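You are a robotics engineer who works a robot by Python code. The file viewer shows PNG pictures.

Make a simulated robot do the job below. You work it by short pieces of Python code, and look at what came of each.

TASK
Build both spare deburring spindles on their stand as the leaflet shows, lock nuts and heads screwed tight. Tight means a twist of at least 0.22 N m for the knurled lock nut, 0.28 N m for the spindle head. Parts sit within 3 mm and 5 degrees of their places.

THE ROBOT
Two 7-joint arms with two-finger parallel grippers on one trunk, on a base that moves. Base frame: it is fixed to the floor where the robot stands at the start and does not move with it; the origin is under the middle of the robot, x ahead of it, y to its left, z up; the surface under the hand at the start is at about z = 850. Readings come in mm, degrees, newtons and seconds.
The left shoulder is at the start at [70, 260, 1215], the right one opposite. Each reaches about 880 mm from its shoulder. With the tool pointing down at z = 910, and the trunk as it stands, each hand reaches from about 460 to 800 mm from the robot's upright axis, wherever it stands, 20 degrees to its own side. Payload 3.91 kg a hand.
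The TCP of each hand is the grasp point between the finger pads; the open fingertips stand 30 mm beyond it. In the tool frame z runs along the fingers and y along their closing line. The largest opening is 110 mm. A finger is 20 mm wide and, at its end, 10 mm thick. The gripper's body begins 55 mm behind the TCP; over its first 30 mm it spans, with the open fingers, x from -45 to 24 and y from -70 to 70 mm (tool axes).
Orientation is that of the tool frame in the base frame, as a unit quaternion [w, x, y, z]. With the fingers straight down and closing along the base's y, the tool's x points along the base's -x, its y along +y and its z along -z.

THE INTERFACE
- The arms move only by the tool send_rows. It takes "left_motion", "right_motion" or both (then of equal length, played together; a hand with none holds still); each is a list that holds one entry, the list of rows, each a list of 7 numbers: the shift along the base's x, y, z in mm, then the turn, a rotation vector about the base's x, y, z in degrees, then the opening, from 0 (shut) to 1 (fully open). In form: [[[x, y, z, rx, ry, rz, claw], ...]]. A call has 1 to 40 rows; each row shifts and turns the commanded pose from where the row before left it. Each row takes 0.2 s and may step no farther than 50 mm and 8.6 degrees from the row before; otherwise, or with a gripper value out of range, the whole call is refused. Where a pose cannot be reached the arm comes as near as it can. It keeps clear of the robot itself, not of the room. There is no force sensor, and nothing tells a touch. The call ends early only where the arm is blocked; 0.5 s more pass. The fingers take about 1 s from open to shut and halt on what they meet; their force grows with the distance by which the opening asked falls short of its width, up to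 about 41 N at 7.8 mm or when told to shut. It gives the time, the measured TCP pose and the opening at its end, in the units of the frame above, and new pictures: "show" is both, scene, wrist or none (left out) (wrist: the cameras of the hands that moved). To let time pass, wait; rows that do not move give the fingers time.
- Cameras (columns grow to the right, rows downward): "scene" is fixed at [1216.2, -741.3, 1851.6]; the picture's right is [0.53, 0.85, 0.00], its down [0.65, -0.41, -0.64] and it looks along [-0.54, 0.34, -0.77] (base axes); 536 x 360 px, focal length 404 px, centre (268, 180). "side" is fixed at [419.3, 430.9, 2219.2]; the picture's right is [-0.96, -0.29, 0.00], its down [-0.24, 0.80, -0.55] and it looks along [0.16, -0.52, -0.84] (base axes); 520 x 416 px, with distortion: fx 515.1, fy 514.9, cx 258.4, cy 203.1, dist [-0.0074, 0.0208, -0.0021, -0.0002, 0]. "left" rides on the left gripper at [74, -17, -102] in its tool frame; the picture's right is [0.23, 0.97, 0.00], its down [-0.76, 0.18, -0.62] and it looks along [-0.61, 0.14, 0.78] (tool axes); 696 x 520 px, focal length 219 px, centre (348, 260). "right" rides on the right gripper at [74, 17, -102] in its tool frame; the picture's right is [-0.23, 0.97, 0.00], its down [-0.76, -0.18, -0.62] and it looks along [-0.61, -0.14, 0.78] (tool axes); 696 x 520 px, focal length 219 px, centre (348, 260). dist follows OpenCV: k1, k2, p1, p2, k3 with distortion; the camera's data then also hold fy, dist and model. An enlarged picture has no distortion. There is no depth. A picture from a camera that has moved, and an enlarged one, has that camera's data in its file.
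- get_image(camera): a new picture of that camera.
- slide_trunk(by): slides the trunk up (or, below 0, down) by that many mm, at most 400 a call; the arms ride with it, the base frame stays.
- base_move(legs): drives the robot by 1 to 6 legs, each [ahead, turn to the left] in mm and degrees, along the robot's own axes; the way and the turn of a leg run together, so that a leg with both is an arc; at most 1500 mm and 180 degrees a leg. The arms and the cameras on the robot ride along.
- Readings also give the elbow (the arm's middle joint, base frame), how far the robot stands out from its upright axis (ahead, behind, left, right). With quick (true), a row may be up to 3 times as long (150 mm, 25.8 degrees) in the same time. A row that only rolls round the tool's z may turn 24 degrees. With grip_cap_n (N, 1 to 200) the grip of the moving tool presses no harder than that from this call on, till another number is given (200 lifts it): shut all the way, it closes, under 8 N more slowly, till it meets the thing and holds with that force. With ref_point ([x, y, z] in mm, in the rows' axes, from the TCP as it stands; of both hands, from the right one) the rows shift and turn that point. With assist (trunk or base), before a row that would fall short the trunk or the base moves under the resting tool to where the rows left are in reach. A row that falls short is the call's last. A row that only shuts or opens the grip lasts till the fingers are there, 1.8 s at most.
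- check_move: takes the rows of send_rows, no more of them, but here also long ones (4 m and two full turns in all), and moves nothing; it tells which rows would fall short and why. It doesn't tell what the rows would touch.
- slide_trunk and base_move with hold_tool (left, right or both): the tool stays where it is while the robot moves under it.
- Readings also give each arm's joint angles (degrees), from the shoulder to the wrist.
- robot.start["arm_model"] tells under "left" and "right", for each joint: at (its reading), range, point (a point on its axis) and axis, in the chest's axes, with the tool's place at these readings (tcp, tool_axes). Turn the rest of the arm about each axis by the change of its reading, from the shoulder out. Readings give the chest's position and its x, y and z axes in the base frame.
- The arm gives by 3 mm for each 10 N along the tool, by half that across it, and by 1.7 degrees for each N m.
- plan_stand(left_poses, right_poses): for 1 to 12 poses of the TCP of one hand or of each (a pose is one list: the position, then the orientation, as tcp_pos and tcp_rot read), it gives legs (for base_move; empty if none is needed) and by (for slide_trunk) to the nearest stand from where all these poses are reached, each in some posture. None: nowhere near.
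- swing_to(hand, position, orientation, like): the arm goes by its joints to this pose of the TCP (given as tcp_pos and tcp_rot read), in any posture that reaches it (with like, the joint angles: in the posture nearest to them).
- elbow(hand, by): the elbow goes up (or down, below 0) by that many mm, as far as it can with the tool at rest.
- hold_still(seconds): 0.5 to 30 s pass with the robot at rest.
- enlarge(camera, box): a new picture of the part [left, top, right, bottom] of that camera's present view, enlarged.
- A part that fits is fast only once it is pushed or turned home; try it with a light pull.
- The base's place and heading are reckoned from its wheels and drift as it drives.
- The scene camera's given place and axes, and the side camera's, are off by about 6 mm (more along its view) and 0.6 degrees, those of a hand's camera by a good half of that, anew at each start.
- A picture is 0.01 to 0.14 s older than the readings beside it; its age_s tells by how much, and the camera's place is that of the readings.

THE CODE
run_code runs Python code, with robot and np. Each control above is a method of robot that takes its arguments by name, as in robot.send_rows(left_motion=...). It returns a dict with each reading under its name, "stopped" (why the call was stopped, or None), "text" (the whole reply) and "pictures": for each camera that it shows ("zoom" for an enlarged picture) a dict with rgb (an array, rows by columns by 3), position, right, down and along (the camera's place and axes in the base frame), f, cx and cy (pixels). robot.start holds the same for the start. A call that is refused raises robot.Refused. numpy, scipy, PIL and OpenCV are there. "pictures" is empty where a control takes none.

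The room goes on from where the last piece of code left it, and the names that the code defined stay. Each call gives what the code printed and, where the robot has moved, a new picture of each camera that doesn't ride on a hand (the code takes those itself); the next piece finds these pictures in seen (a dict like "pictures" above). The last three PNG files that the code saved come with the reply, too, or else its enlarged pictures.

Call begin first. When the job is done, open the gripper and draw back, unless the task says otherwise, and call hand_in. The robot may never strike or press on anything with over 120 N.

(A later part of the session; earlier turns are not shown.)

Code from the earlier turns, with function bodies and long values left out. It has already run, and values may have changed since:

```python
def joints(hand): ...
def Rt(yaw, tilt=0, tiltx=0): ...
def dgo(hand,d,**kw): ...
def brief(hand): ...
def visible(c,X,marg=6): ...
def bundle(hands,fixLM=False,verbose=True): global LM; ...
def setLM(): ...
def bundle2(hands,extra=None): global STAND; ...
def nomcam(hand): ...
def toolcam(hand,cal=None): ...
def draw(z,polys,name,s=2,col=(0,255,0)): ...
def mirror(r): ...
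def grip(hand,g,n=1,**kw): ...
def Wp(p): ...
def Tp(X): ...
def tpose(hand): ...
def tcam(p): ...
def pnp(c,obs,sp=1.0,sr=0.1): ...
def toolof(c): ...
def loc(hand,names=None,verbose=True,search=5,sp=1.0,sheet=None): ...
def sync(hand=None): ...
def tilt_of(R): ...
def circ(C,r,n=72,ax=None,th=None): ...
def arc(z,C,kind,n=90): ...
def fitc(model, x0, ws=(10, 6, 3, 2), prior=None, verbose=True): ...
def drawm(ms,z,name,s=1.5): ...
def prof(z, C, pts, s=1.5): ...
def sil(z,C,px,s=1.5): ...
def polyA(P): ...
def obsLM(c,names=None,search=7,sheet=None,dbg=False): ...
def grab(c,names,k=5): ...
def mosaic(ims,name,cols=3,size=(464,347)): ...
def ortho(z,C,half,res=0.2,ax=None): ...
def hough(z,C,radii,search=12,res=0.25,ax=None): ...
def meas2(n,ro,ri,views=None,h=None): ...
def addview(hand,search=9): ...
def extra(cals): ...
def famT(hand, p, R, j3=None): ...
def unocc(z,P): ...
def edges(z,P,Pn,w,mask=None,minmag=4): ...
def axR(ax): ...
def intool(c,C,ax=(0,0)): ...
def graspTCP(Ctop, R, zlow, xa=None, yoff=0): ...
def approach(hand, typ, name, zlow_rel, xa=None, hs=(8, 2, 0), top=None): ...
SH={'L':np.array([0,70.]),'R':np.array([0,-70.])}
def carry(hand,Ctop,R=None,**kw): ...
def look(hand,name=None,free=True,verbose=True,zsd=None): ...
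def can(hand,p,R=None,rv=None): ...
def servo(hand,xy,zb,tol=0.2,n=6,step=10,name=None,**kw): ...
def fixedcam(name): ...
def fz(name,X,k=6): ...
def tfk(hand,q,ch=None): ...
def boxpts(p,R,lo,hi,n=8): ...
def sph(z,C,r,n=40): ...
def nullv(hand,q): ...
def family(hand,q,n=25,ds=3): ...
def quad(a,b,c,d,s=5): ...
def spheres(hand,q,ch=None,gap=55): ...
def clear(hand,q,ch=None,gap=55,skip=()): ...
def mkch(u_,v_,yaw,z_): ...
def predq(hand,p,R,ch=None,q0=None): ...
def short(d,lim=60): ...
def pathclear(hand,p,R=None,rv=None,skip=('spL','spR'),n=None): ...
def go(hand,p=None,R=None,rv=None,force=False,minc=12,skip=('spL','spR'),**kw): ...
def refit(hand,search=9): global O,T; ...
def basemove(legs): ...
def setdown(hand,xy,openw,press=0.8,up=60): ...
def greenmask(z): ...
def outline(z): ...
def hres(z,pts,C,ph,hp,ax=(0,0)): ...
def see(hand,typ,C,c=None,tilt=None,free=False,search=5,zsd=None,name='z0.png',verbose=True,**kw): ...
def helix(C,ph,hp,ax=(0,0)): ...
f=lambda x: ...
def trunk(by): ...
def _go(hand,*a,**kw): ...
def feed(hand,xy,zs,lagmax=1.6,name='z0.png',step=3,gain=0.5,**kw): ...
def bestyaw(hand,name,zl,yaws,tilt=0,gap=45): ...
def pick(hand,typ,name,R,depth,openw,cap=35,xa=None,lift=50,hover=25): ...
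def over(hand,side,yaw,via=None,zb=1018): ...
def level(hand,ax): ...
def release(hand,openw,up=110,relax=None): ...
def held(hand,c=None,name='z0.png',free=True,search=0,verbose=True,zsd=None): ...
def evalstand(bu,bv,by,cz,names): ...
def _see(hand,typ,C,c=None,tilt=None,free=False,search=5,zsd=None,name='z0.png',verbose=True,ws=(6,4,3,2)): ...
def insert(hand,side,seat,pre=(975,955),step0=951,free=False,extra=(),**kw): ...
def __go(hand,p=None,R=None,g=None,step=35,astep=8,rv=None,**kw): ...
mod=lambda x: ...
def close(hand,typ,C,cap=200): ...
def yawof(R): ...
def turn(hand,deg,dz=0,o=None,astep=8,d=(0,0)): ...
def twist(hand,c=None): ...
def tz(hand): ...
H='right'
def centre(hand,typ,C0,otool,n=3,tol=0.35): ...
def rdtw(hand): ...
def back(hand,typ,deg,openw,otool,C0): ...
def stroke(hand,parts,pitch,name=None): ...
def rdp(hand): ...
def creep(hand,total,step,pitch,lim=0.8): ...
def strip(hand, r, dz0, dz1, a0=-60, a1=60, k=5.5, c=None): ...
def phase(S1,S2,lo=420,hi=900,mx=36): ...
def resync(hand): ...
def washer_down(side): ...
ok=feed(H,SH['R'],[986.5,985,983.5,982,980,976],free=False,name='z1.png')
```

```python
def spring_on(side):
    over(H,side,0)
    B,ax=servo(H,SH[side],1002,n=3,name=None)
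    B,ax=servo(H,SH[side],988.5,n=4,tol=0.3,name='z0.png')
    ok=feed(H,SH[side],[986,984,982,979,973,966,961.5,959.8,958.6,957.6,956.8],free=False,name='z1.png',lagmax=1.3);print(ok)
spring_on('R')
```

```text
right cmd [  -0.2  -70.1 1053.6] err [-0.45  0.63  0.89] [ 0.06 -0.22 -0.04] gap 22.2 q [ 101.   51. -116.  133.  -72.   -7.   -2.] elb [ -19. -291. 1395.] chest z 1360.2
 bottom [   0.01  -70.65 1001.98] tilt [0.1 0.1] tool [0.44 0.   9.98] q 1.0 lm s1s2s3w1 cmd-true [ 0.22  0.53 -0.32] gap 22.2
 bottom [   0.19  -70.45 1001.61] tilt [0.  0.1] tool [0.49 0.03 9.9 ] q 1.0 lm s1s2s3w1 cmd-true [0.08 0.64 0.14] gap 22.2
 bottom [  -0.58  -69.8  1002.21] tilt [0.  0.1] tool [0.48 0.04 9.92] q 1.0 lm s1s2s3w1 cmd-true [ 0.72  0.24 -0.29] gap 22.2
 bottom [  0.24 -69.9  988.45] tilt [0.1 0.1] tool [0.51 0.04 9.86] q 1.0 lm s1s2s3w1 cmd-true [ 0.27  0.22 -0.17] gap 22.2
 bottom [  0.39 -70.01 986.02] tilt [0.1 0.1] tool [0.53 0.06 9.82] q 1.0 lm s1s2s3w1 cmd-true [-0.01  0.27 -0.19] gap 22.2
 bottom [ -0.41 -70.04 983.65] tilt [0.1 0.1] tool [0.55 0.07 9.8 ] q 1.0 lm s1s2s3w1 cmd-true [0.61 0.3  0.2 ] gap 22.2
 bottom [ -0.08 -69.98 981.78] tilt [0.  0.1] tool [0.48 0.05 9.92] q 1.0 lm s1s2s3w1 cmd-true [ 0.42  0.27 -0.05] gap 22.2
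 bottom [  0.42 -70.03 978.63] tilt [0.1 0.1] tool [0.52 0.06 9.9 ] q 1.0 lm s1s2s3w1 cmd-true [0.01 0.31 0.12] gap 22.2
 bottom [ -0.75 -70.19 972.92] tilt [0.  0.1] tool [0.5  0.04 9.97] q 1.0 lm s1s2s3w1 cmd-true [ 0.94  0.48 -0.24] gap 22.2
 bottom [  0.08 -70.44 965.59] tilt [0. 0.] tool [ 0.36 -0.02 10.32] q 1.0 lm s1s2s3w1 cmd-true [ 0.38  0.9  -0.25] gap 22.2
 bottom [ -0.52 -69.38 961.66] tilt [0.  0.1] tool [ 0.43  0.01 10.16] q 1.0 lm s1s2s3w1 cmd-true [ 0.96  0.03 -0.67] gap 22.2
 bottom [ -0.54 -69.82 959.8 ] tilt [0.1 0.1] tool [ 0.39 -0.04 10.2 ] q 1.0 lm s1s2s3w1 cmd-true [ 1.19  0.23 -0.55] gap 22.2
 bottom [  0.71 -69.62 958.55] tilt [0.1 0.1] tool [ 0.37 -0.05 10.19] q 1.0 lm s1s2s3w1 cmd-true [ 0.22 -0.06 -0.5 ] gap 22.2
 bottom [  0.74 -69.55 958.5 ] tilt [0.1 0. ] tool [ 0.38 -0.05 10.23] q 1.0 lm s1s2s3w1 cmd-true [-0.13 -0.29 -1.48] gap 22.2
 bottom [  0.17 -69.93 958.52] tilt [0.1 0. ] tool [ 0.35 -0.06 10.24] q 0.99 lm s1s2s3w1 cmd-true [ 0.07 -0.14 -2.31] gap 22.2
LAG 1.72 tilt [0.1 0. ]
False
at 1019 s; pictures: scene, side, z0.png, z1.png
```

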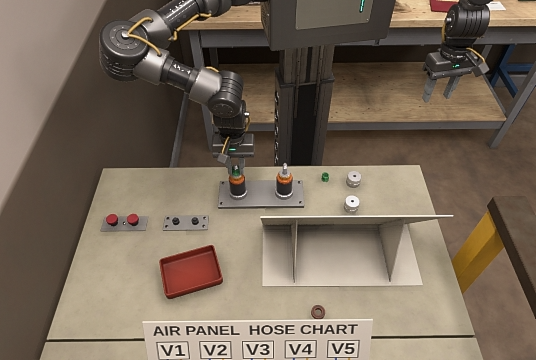

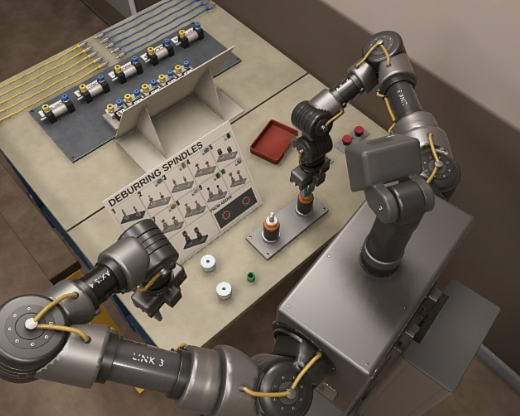

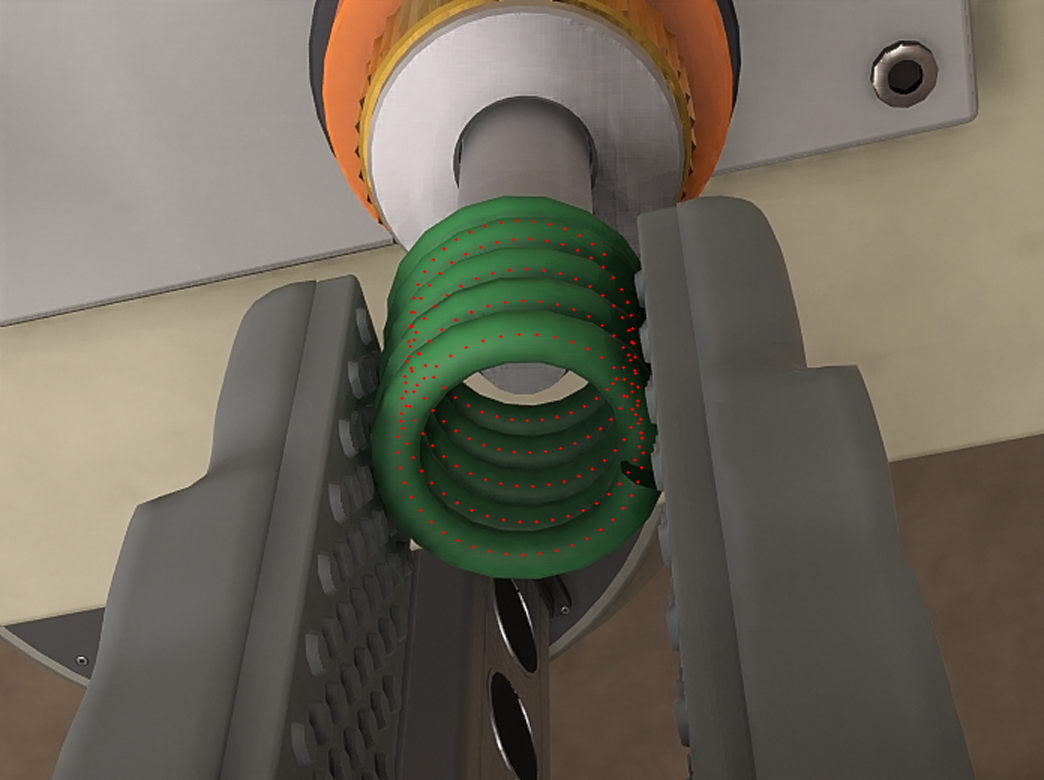

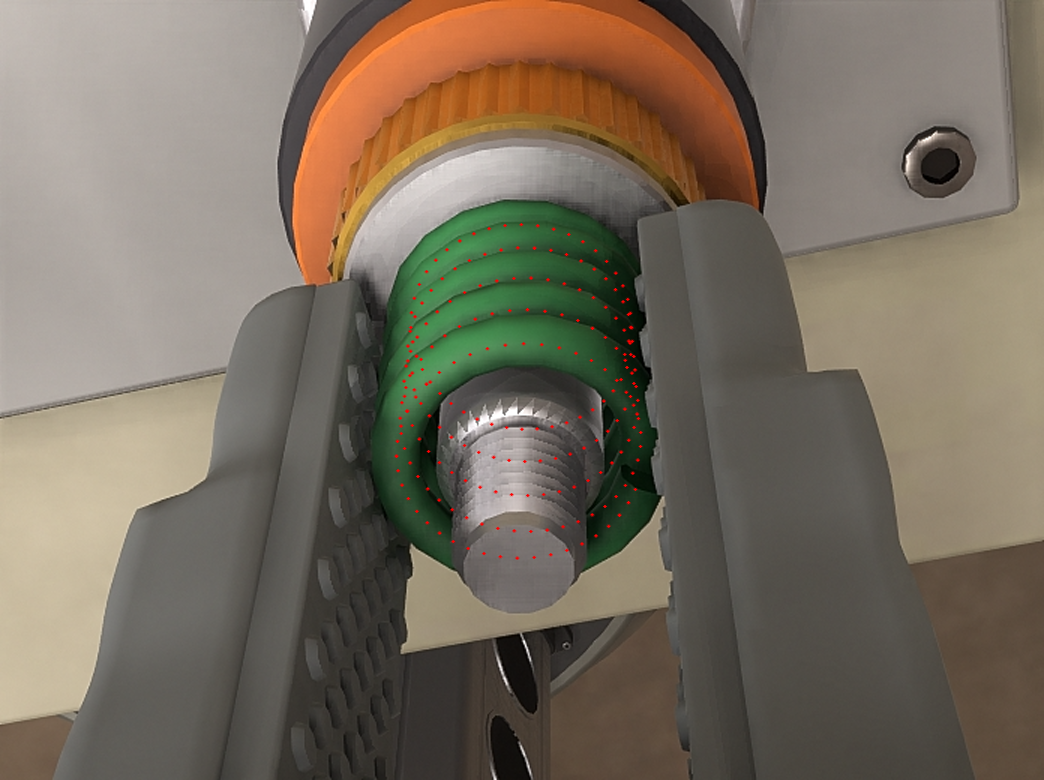

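```python
release(H,42,up=70);resync(H)
go(H,[-20,70,1065],Rt(0),step=25);go(H,[-60,202.6,1040],Rt(0),step=25);brief(H)
pick(H,'spr','spr2',Rt(0),19,42,cap=200,lift=40)
```

```text
right cmd [  -0.2  -70.2 1062.9] err [-1.36  1.46  1.8 ] [ 0.13 -0.44 -0.15] gap 42.2 q [ 101.   52. -115.  134.  -74.   -6.   -1.] elb [ -25. -291. 1400.] chest z 1360.2
resync [ 1.48  0.64 -0.63]
right cmd [ -60.   202.6 1040. ] err [ 0.75  2.31 -0.13] [-0.05 -0.25 -0.15] gap 42.2 q [  97.    2. -111.  121.  -69.   -5.   36.] elb [  49.   21. 1395.] chest z 1359.1
seen [-59.6 203.7 876.4] 0.95
 h 22 off [0.01 0.38 1.22] part [-59.77 203.66 875.89] q 0.95
 h 4 off [0.56 0.26 0.85] part [-59.73 204.5  874.05] q 0.95
 h 0 off [-0.48  0.16 -0.49] part [-59.03 204.22 875.67] q 0.96
closed gap 21.7 in tool [0.28 0.04 9.93] tilt [0. 0.] q 0.97 top [-59.  204.4 875.8]
held top [-60.15 203.69 915.62] tilt [0.   0.06] in tool [ 0.24  0.07 10.04] slip [-0.04  0.04  0.12] q 0.93 gap 21.7
right cmd [-61.3 202.5 926.6] err [ 0.31  0.07 -0.42] [-0.05 -0.25 -0.04] gap 21.7 q [  83.    1. -120.  109.  -63.  -16.   26.] elb [  48.   26. 1301.] chest z 1359.2
at 1031 s; pictures: scene, side, z1.png, z0.png
```

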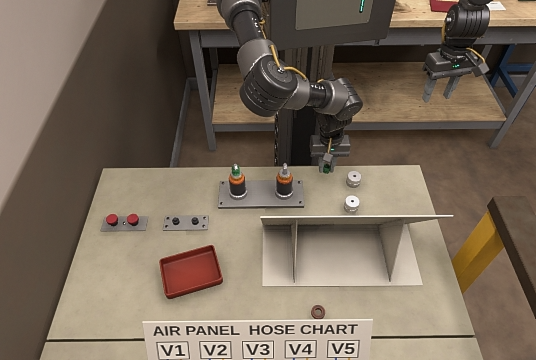

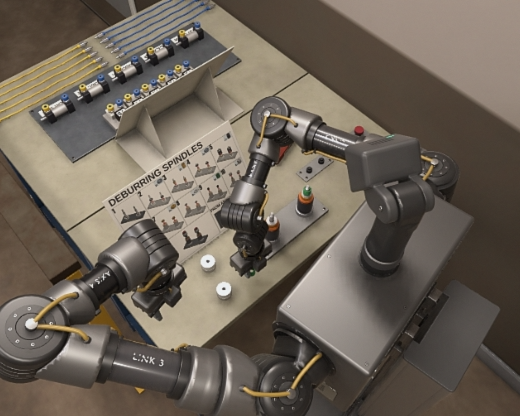

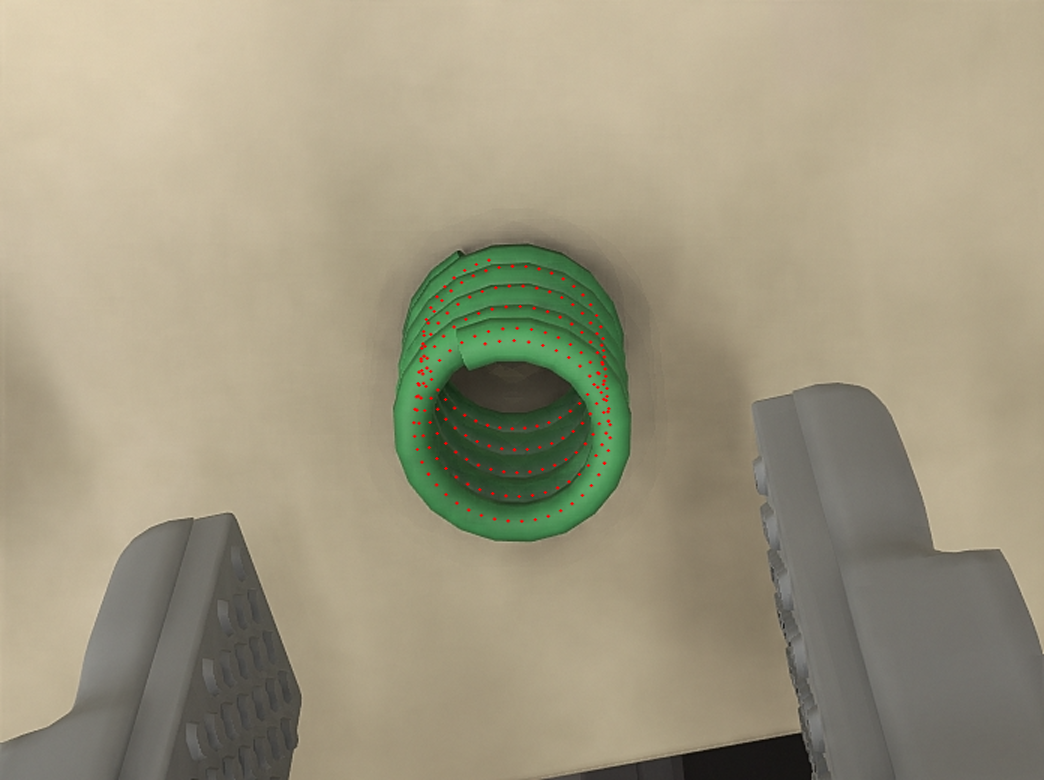

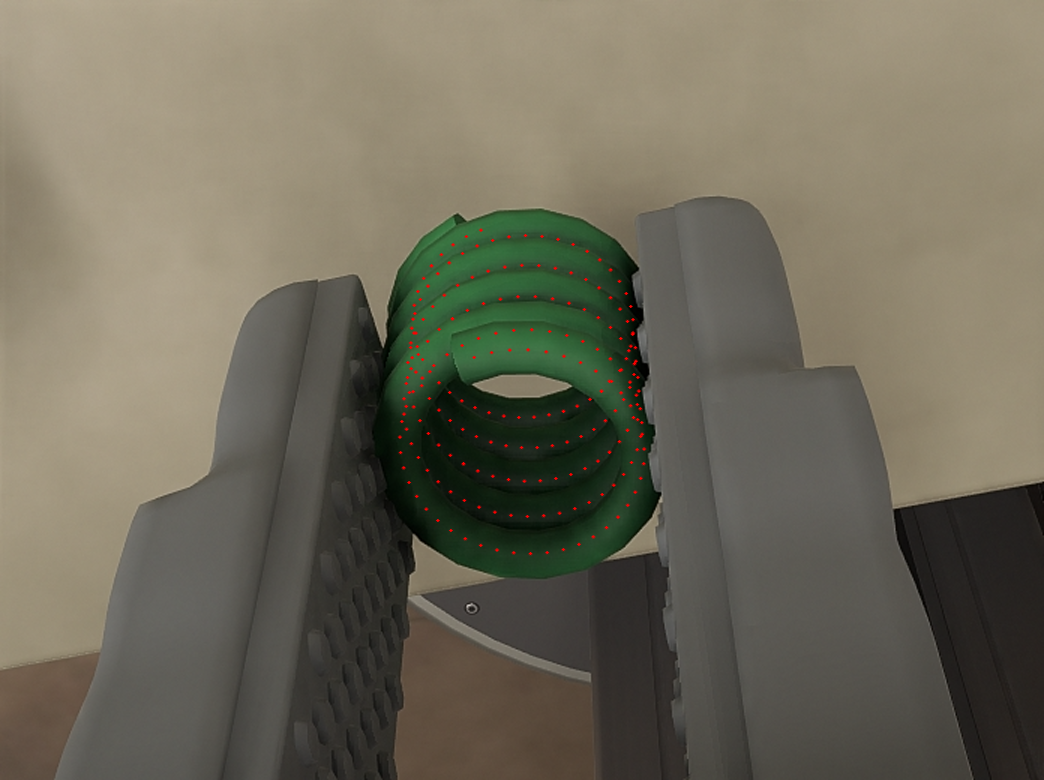

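```python
spring_on('L')
```

```text
right cmd [  -0.2   70.1 1053. ] err [-0.35  0.67 -0.98] [ 0.09 -0.33 -0.04] gap 21.7 q [ 101.   26. -115.  127.  -68.   -5.   18.] elb [  50. -137. 1412.] chest z 1357.4
 bottom [   0.82   70.01 1001.33] tilt [-0.1  0.1] tool [0.56 0.22 9.36] q 0.92 lm s1s2s4 cmd-true [-0.99 -0.18  0.56] gap 21.7
 bottom [   0.49   69.89 1001.92] tilt [-0.1  0.1] tool [0.6  0.21 9.24] q 0.94 lm s1s2s4 cmd-true [-1.04 -0.03  0.41] gap 21.7
 bottom [   0.75   70.   1001.98] tilt [-0.1  0.1] tool [0.62 0.24 9.24] q 0.91 lm s1s2s4 cmd-true [-1.57 -0.11  0.4 ] gap 21.7
 bottom [ -0.19  69.91 988.8 ] tilt [-0.1  0.1] tool [0.61 0.18 9.11] q 0.99 lm s1s2s4 cmd-true [-0.99 -0.02  0.4 ] gap 21.7
 bottom [ -0.03  69.98 986.7 ] tilt [-0.1  0. ] tool [0.6  0.19 9.14] q 0.97 lm s1s2s4 cmd-true [-1.   -0.01 -0.07] gap 21.7
 bottom [ -0.06  70.09 984.72] tilt [-0.  0.] tool [0.55 0.22 9.36] q 0.91 lm s1s2s4 cmd-true [-1.01 -0.13 -0.32] gap 21.7
 bottom [ -0.19  69.15 982.39] tilt [-0.1  0. ] tool [0.58 0.2  9.28] q 0.94 lm s1s2s4 cmd-true [-0.83  0.78  0.09] gap 21.7
 bottom [  0.16  70.54 979.2 ] tilt [-0.1  0.1] tool [0.55 0.24 9.4 ] q 0.91 lm s1s2s4 cmd-true [-1.17 -0.25  0.17] gap 21.7
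 bottom [  0.15  70.74 973.26] tilt [-0.1  0.1] tool [0.41 0.16 9.76] q 0.91 lm s1s2s4 cmd-true [-1.34 -0.65 -0.25] gap 21.7
 bottom [ -0.43  70.18 966.45] tilt [-0.1  0. ] tool [ 0.31  0.09 10.05] q 0.91 lm s1s2s4 cmd-true [-0.92 -0.37 -0.74] gap 21.7
 bottom [ -0.3   69.45 961.99] tilt [-0.1  0.1] tool [ 0.26  0.06 10.08] q 0.93 lm s1s2 cmd-true [-0.91  0.31 -0.81] gap 21.7
 bottom [ -0.27  70.29 959.66] tilt [-0.   0.1] tool [ 0.23  0.04 10.11] q 0.94 lm s1s2 cmd-true [-0.8  -0.2  -0.21] gap 21.7
 bottom [ -0.05  69.77 958.53] tilt [-0.1  0. ] tool [ 0.29  0.08 10.03] q 0.86 lm s1s2 cmd-true [-0.82  0.11 -0.2 ] gap 21.7
 bottom [ -0.05  69.78 958.34] tilt [-0.1  0. ] tool [ 0.18  0.01 10.2 ] q 1.0 lm s1s2 cmd-true [-0.91  0.27 -1.17] gap 21.7
 bottom [ -0.    69.71 958.39] tilt [-0.1  0. ] tool [ 0.23  0.08 10.15] q 0.87 lm s1s2 cmd-true [-0.87  0.37 -1.97] gap 21.7
LAG 1.59 tilt [-0.1  0. ]
False
at 1044 s; pictures: scene, side, z0.png, z1.png
```

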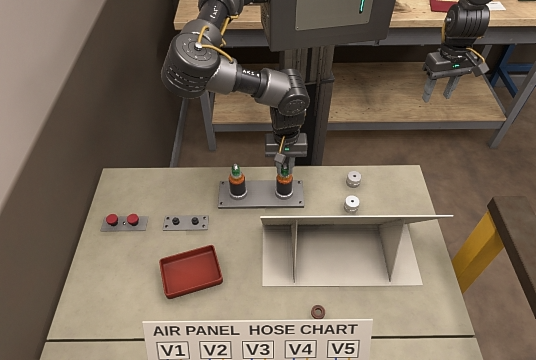

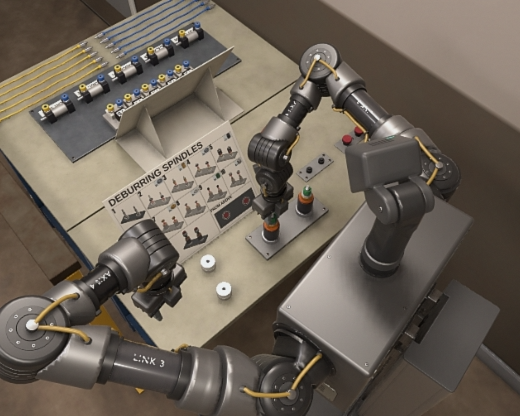

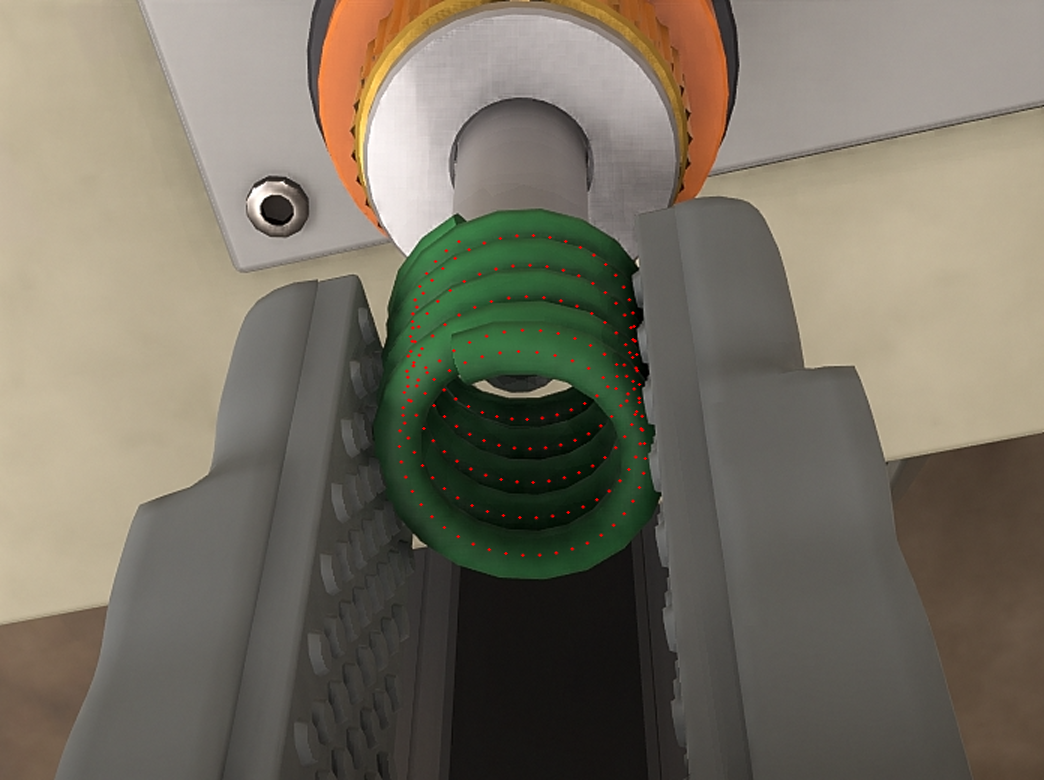

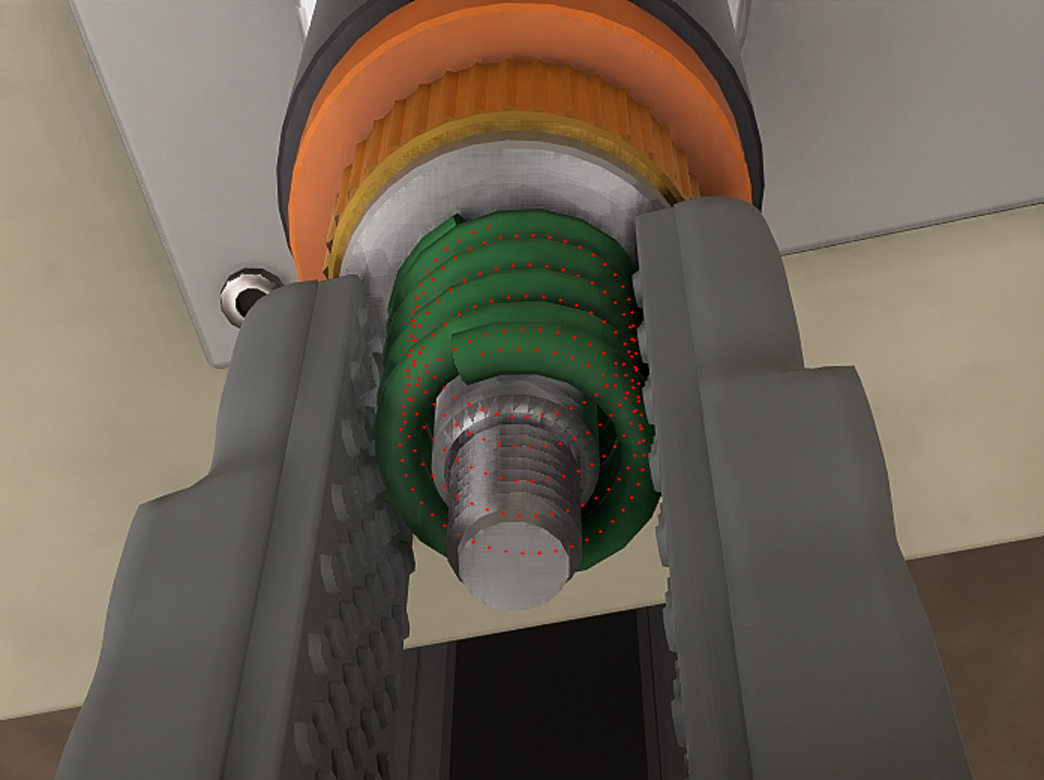

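```python
release(H,42,up=70);resync(H)
go(H,[-45.7,291,1040],Rt(0),step=25);brief(H)
pick(H,'h','h2',Rt(0),26,62,cap=200,lift=40)
```

```text
right cmd [  -1.1   70.2 1062.8] err [ 1.    1.52 -1.68] [-0.05 -0.25 -0.04] gap 41.9 q [ 101.   26. -114.  128.  -69.   -4.   19.] elb [  48. -141. 1415.] chest z 1358.7
resync [-0.87 -0.26 -0.19]
right cmd [ -45.7  291.  1040. ] err [2.09 1.75 0.47] [ 0.06 -0.22 -0.04] gap 41.9 q [  97.   -8. -109.  103.  -69.    2.   30.] elb [  31.   83. 1388.] chest z 1356.1
seen [-43.8 290.6 886.7] 0.91
 h 29 off [-0.36  0.02  1.74] part [-43.84 290.76 886.31] q 0.89
 h 4 off [-0.07 -0.46 -0.23] part [-43.59 289.02 887.18] q 0.84
 h 0 off [-0.07  0.8   0.65] part [-44.99 291.48 886.8 ] q 0.81
closed gap 41.4 in tool [-0.02 -0.03  4.2 ] tilt [-0. -0.] q 0.83 top [-45.  292.2 886.8]
held top [-45.51 291.21 927.09] tilt [-0.15  0.12] in tool [-0.02 -0.04  4.19] slip [-0.01 -0.01 -0.  ] q 0.88 gap 41.4
right cmd [-44.9 290.8 930.3] err [-0.03 -1.47 -1.06] [-0.08 -0.14 -0.04] gap 41.4 q [  84.  -10. -117.   93.  -64.   -8.   22.] elb [  26.   95. 1302.] chest z 1354.3
at 1056 s; pictures: scene, side, z1.png, z0.png
```

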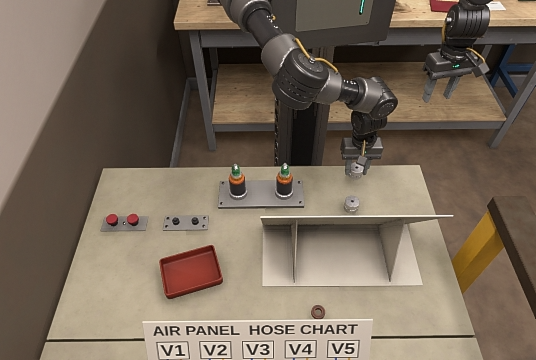

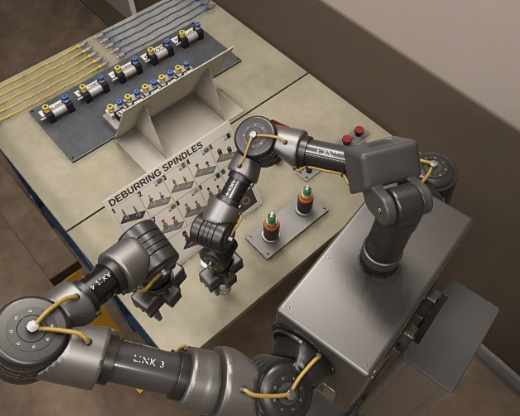

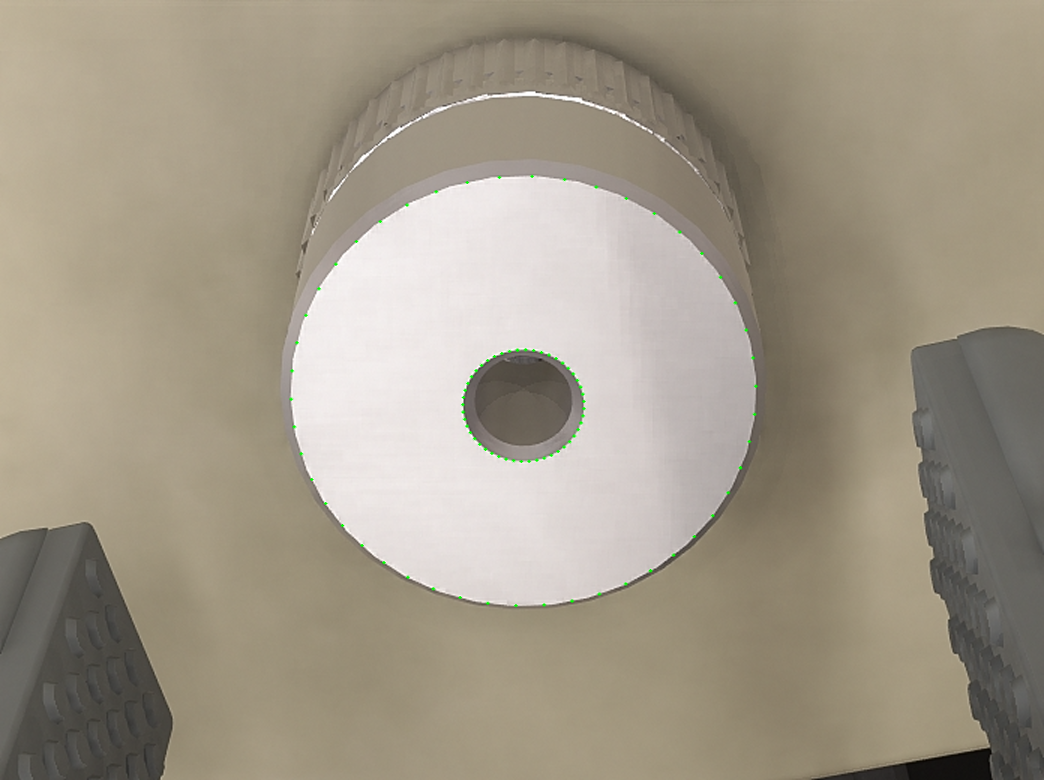

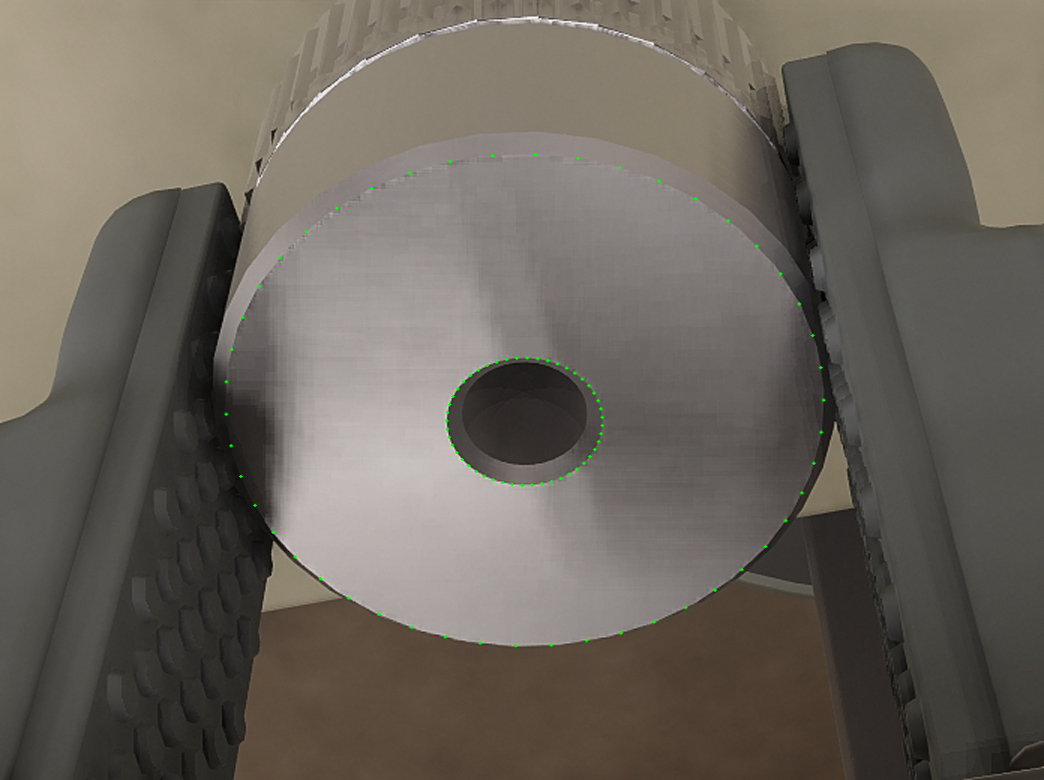

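```python
over(H,'R',0,zb=1020)
B,ax=servo(H,SH['R'],1003,n=3,name=None)
B,ax=servo(H,SH['R'],998.5,n=6,tol=0.2,name='z0.png')
ok=feed(H,SH['R'],[997,995.5,994,992.5,991,989.5,988,986.5,985,984,983],free=False,name='z1.png',lagmax=1.7);print(ok)
```

```text
right cmd [   0.   -70.  1060.2] err [-0.57 -1.01  0.27] [ 0.06 -0.22 -0.04] gap 41.4 q [ 104.   51. -121.  133.  -69.   -7.   -1.] elb [ -19. -288. 1411.] chest z 1361.2
 bottom [   0.53  -69.74 1002.68] tilt [-0.   0.2] tool [-0.02 -0.03  4.19] q 0.83 lm s1s2s3w1w3 cmd-true [0.2  1.72 0.06] gap 41.4
 bottom [  -0.04  -69.83 1003.07] tilt [0.1 0.2] tool [-0.05 -0.04  4.23] q 0.81 lm s1s2s3w1w3 cmd-true [ 0.48  1.73 -0.2 ] gap 41.4
 bottom [ -0.64 -69.72 998.2 ] tilt [0.  0.3] tool [-0.04 -0.03  4.21] q 0.83 lm s1s2s3w1 cmd-true [1.07 1.5  0.11] gap 41.4
 bottom [ -0.29 -69.81 998.95] tilt [0.1 0.2] tool [-0.03 -0.04  4.2 ] q 0.78 lm s1s2s3w1 cmd-true [ 1.12  1.46 -0.48] gap 41.4
 bottom [ -0.01 -69.98 998.83] tilt [0.  0.2] tool [-0.02 -0.03  4.2 ] q 0.83 lm s1s2s3w1w3 cmd-true [ 1.03  1.5  -0.58] gap 41.4
 bottom [  0.28 -70.16 997.39] tilt [-0.   0.2] tool [-0.03 -0.04  4.21] q 0.84 lm s1s2s3w1 cmd-true [ 0.72  1.65 -0.97] gap 41.4
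 bottom [ -0.34 -69.46 995.73] tilt [-0.   0.2] tool [-0.04 -0.04  4.22] q 0.79 lm s1s2s3w1 cmd-true [ 1.22  1.03 -0.82] gap 41.4
 bottom [  0.06 -70.57 994.29] tilt [0.  0.2] tool [-0.02 -0.03  4.2 ] q 0.84 lm s1s2s3w1 cmd-true [ 1.    1.88 -0.85] gap 41.4
 bottom [  0.45 -69.84 992.72] tilt [0.  0.1] tool [-0.04 -0.04  4.21] q 0.85 lm s1s2s3w1 cmd-true [ 0.6   1.44 -0.8 ] gap 41.4
 bottom [ -0.04 -70.07 991.34] tilt [0.  0.2] tool [-0.04 -0.04  4.23] q 0.83 lm s1s2s3w1 cmd-true [ 0.84  1.6  -0.94] gap 41.4
 bottom [  0.3  -70.22 989.92] tilt [0.  0.2] tool [-0.03 -0.03  4.21] q 0.82 lm s1s2s3w1 cmd-true [ 0.52  1.79 -0.99] gap 41.4
 bottom [ -0.   -69.98 989.02] tilt [0.  0.2] tool [-0.04 -0.03  4.35] q 0.87 lm s1s2s3w1 cmd-true [ 0.67  1.64 -1.74] gap 41.7
 bottom [  0.01 -70.05 988.98] tilt [0.1 0.2] tool [-0.03 -0.03  4.34] q 0.82 lm s1s2s3w1 cmd-true [ 0.68  1.74 -3.19] gap 41.3
LAG 2.48 tilt [0.1 0.2]
False
at 1069 s; pictures: scene, side, z0.png, z1.png
```

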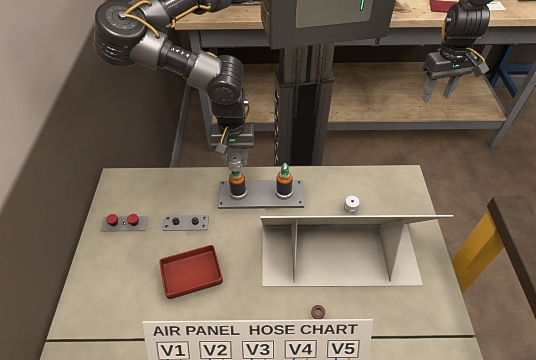

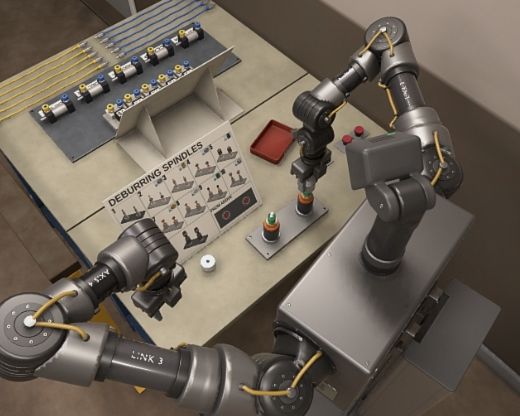

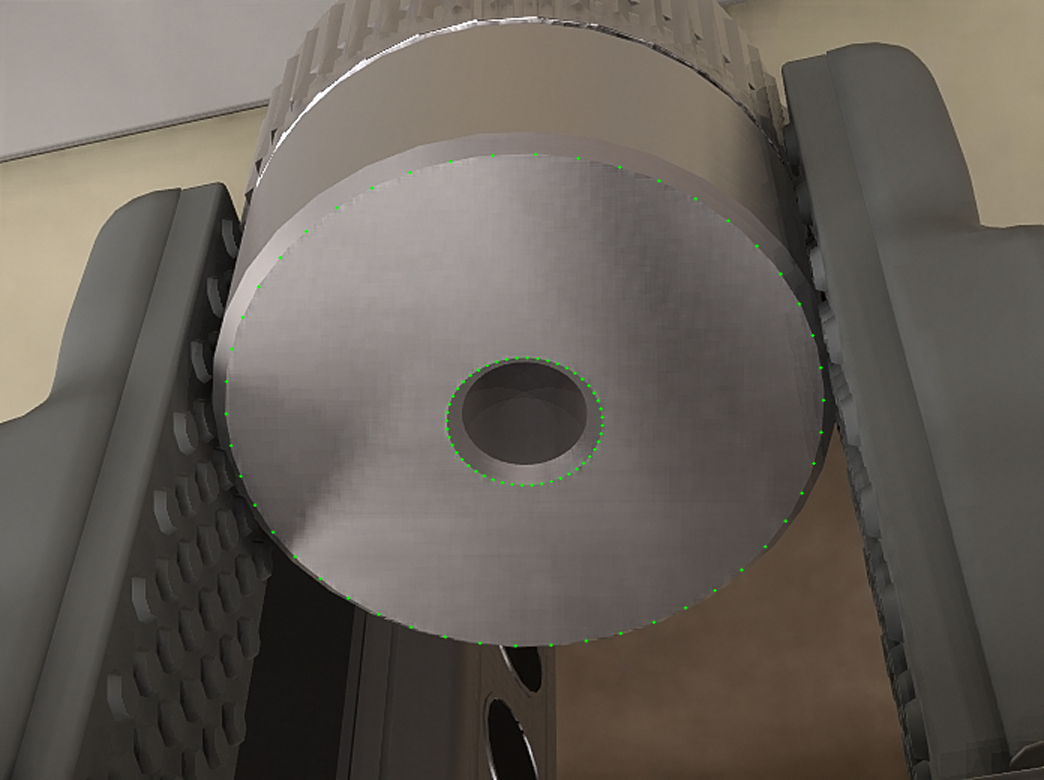

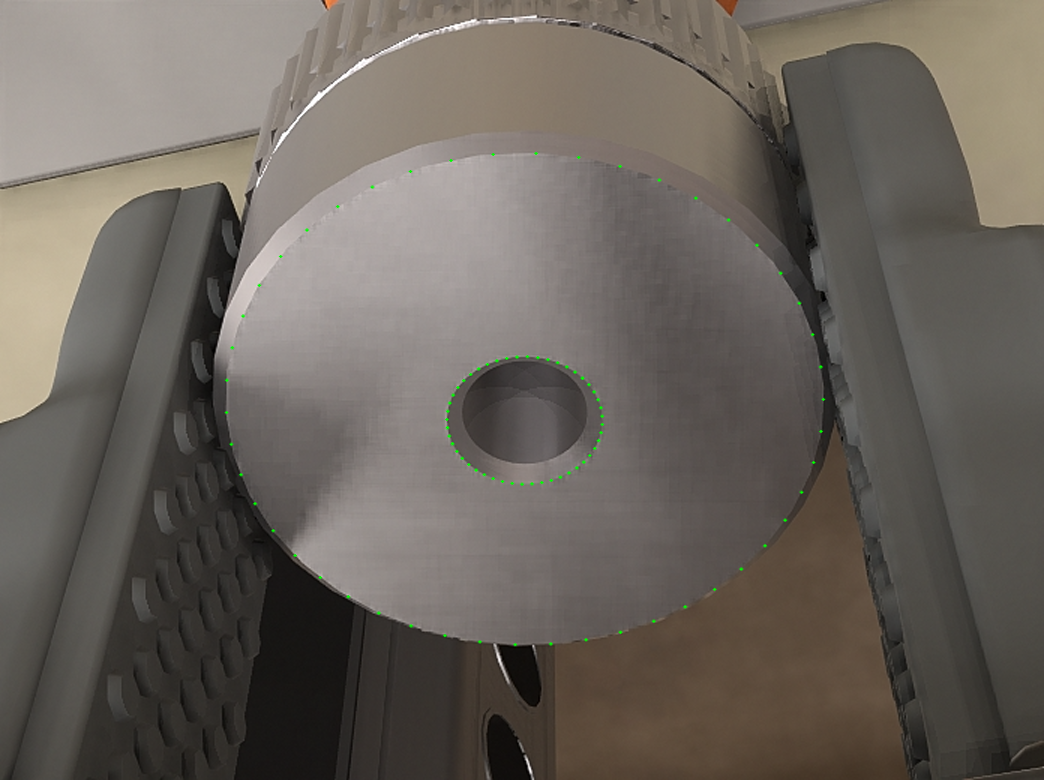

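```python
B=stroke(H,[45,45,50],1.25,name='z1.png');print(joints(H))
dgo(H,[0,0,4.4],step=3);B,ax=look(H,free=False);dgo(H,[0,0,-2.0],step=3);B,ax=look(H,free=False)
```

```text
yaw -45 bottom [  0.09 -69.89 988.8 ] intool [-0.03 -0.04  4.38] cmd-true [ 0.64  1.56 -3.21] twist 0.23 rd 0.14 lm s1s2s3
  yaw -90 bottom [  0.11 -69.96 988.61] intool [-0.01 -0.04  4.36] cmd-true [ 0.67  1.62 -3.15] twist 0.25 rd 0.06 lm s1s2s3w1w2
  yaw -140 bottom [  0.18 -69.98 988.36] intool [-0.04 -0.06  4.41] cmd-true [ 0.62  1.6  -3.12] twist -0.05 rd -0.07 lm s2s3w1w2w3s4w4
[  98.1   49.8 -120.4  129.9  -68.   -10.9  136.2]
 bottom [  0.17 -69.97 988.36] tilt [-0. -0.] tool [-0.05 -0.05  4.42] q 0.89 lm s2s3w1w2w3s4w4 cmd-true [0.63 1.6  1.27] gap 41.3
 bottom [  0.2  -69.96 988.35] tilt [-0. -0.] tool [-0.04 -0.05  4.4 ] q 0.89 lm s2s3w1w2w3s4w4 cmd-true [ 0.59  1.58 -0.71] gap 41.3
at 1075 s; pictures: scene, side, z1.png
```

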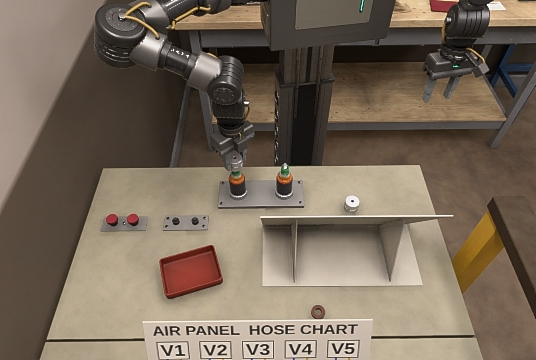

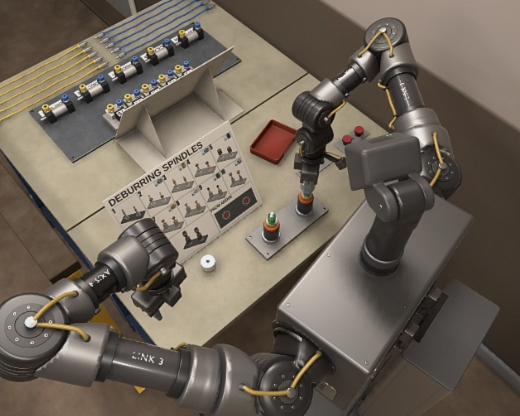

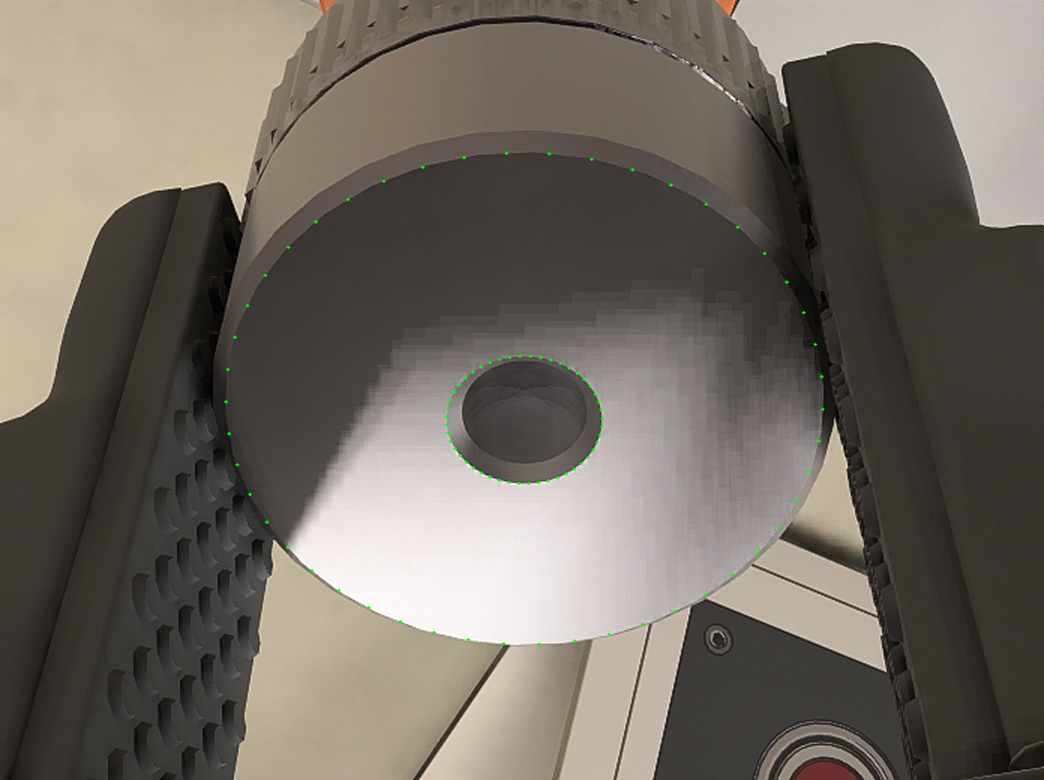

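```python
def head_stroke(side,ztop,step=15,lim=0.6):
    back(H,'h',270,58,[0,0,4.3],np.array([*SH[side],ztop]))
    d,t=creep(H,270,step,1.5,lim=lim);B,ax=look(H,free=False,name='z0.png');return d,t,B
zt=1024.4
for s in range(3):
    d,t,B=head_stroke('R',zt);zt=B[2]+36
    if d<270 or t>0.6:break
```

```text
centre: part [   0.99  -68.98 1024.59] off [ 0.72 -0.6  -0.66] q 0.79
  centre: part [   0.67  -70.21 1024.45] off [ 0.37 -0.5  -0.42] q 0.81
closed gap 41.6 in tool [-0.47 -0.06  4.61] tilt [-0.2 -0.2] q 0.81 top [   0.8  -70.3 1024.4]
twists [-0.15, -0.11, 0.13, -0.03, -0.14, -0.07, -0.09, 0.0, -0.19, -0.05, -0.26, -0.07, 0.09, 0.14, 0.13, -0.07, 0.08, 0.04]
 bottom [  0.33 -69.87 987.12] tilt [ 0.1 -0.2] tool [-0.58 -0.08  4.75] q 0.89 lm s2s3w1w2w3s4w4 cmd-true [ 1.43  0.9  -1.42] gap 41.6
  centre: part [   0.42  -69.28 1023.1 ] off [ 0.15 -0.57 -0.79] q 0.77
  centre: part [   0.42  -69.97 1023.64] off [ 0.17  0.22 -0.73] q 0.8
closed gap 41.3 in tool [ 0.41 -0.07  4.89] tilt [-0.  -0.1] q 0.79 top [   0.3  -69.9 1023.7]
twists [0.25, 0.14, -0.02, -0.03, 0.22, 0.16, 0.02, 0.0, -0.08, -0.05, 0.06, 0.18, 0.25, -0.11, -0.02, -0.18, -0.14, -0.19]
 bottom [  0.04 -70.05 986.14] tilt [-0.  0.] tool [ 0.45 -0.06  4.9 ] q 0.87 lm s2s3w1w2w3s4w4 cmd-true [ 1.04  1.32 -2.26] gap 41.3
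  centre: part [   0.44  -68.76 1022.03] off [-0.59 -0.21 -1.27] q 0.82
  centre: part [   0.73  -70.27 1021.8 ] off [ 0.68 -0.1  -0.03] q 0.81
closed gap 41.5 in tool [-0.25 -0.1   4.71] tilt [-0.1 -0. ] q 0.82 top [   0.7  -70.4 1021.6]
twists [0.09, 0.05, -0.12, -0.03, 0.08, 0.05, -0.09, 0.0, 0.07, 0.21, -0.19, -0.23, 0.09, -0.11, -0.12, -0.18, -0.03, 0.04]
 bottom [  0.12 -69.81 984.9 ] tilt [ 0.3 -0. ] tool [-0.3  -0.02  5.17] q 0.92 lm s2s3w1w2w3s4w4 cmd-true [ 0.79  0.62 -3.69] gap 41.6
at 1148 s; pictures: scene, side, z0.png
```

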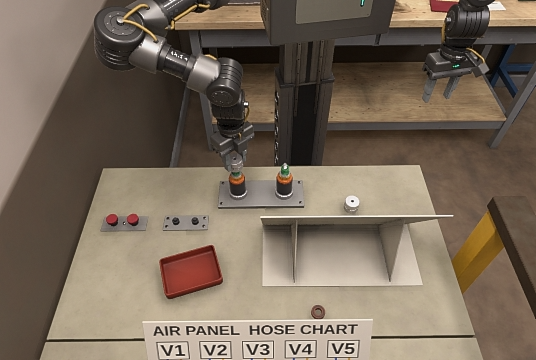

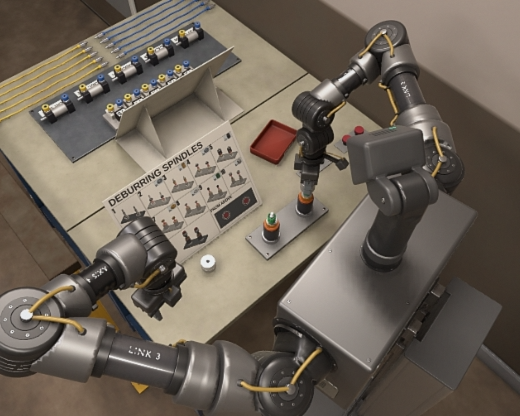

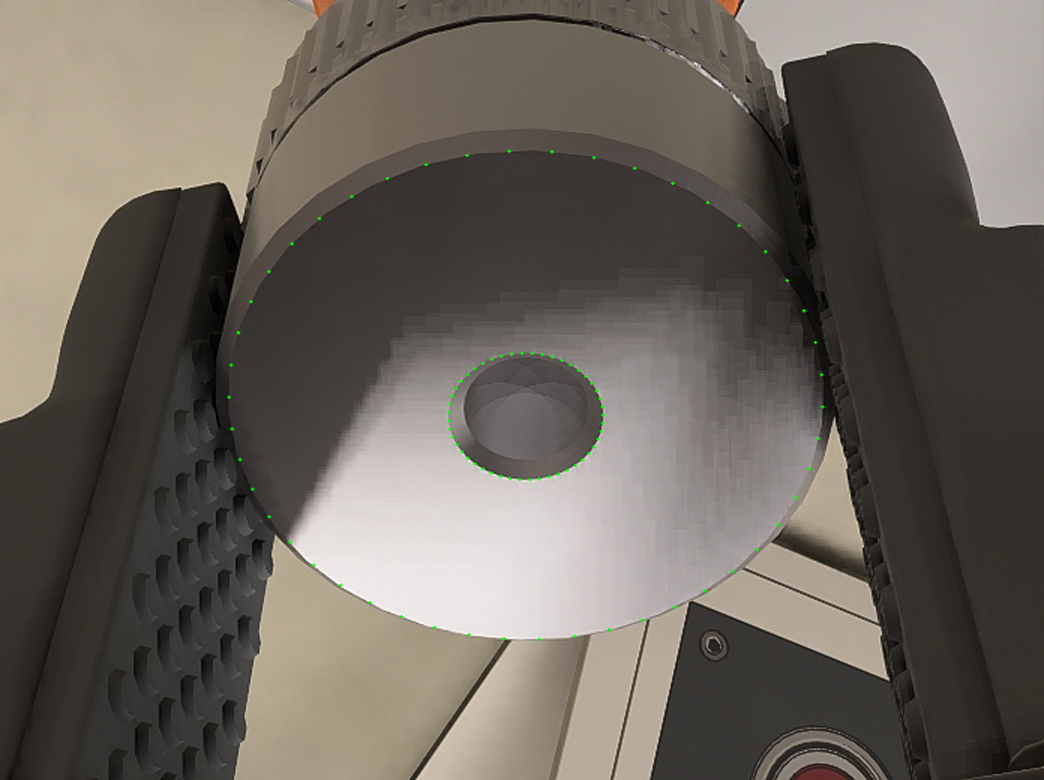

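```python
for s in range(2):
    d,t,B=head_stroke('R',zt,step=7.5,lim=0.7);zt=B[2]+36
    if d<270 or t>0.7:break
```

```text
centre: part [   0.27  -70.49 1022.3 ] off [ 0.31 -0.14 -1.18] q 0.81
  centre: part [  -0.38  -70.09 1021.23] off [ 0.37  0.13 -0.11] q 0.82
closed gap 41.3 in tool [-0.07 -0.05  4.3 ] tilt [-0.1 -0.1] q 0.82 top [  -0.4  -70.1 1021.2]
twists [-0.11, 0.09, 0.18, -0.11, 0.17, 0.13, 0.05, -0.18, -0.11, 0.08, -0.31, 0.05, -0.02, 0.14, -0.19, 0.0, -0.14, 0.07, -0.26, 0.05, 0.07, 0.06, 0.09, 0.25, -0.44, -0.07, -0.14, 0.05, -0.08, 0.13, 0.2, -0.03, 0.0, 0.08, 0.14, -0.07]
 bottom [  0.16 -69.93 983.81] tilt [ 0.1 -0.1] tool [-0.03 -0.04  5.13] q 0.89 lm s2s3w1w2w3s4w4 cmd-true [ 0.87  0.6  -4.85] gap 41.3
  centre: part [   0.48  -69.43 1019.53] off [-0.11  0.27 -1.47] q 0.8
  centre: part [  -0.62  -69.58 1020.25] off [-0.21  0.32 -0.43] q 0.83
closed gap 41.6 in tool [-0.82 -0.05  4.55] tilt [-0.2 -0.1] q 0.83 top [   1.1  -70.  1020.3]
twists [-0.11, 0.09, 0.18, -0.11, 0.07, 0.03, -0.16, 0.08, 0.0, 0.08, -0.08, -0.19, -0.03, 0.02, -0.08, 0.11, -0.03, 0.07, -0.01, -0.2, 0.23, 0.16, -0.07, 0.09, 0.37, -0.07, 0.02, 0.14, 0.23, -0.02, 0.45, 0.33, 0.51, 0.33, 0.5, 0.05]
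 bottom [  0.29 -69.82 982.65] tilt [ 0.2 -0.2] tool [-1.05 -0.05  4.84] q 0.84 lm s2s3w1w2w3s4w4 cmd-true [ 1.42  0.41 -6.  ] gap 41.6
at 1210 s; pictures: scene, side, z0.png
```

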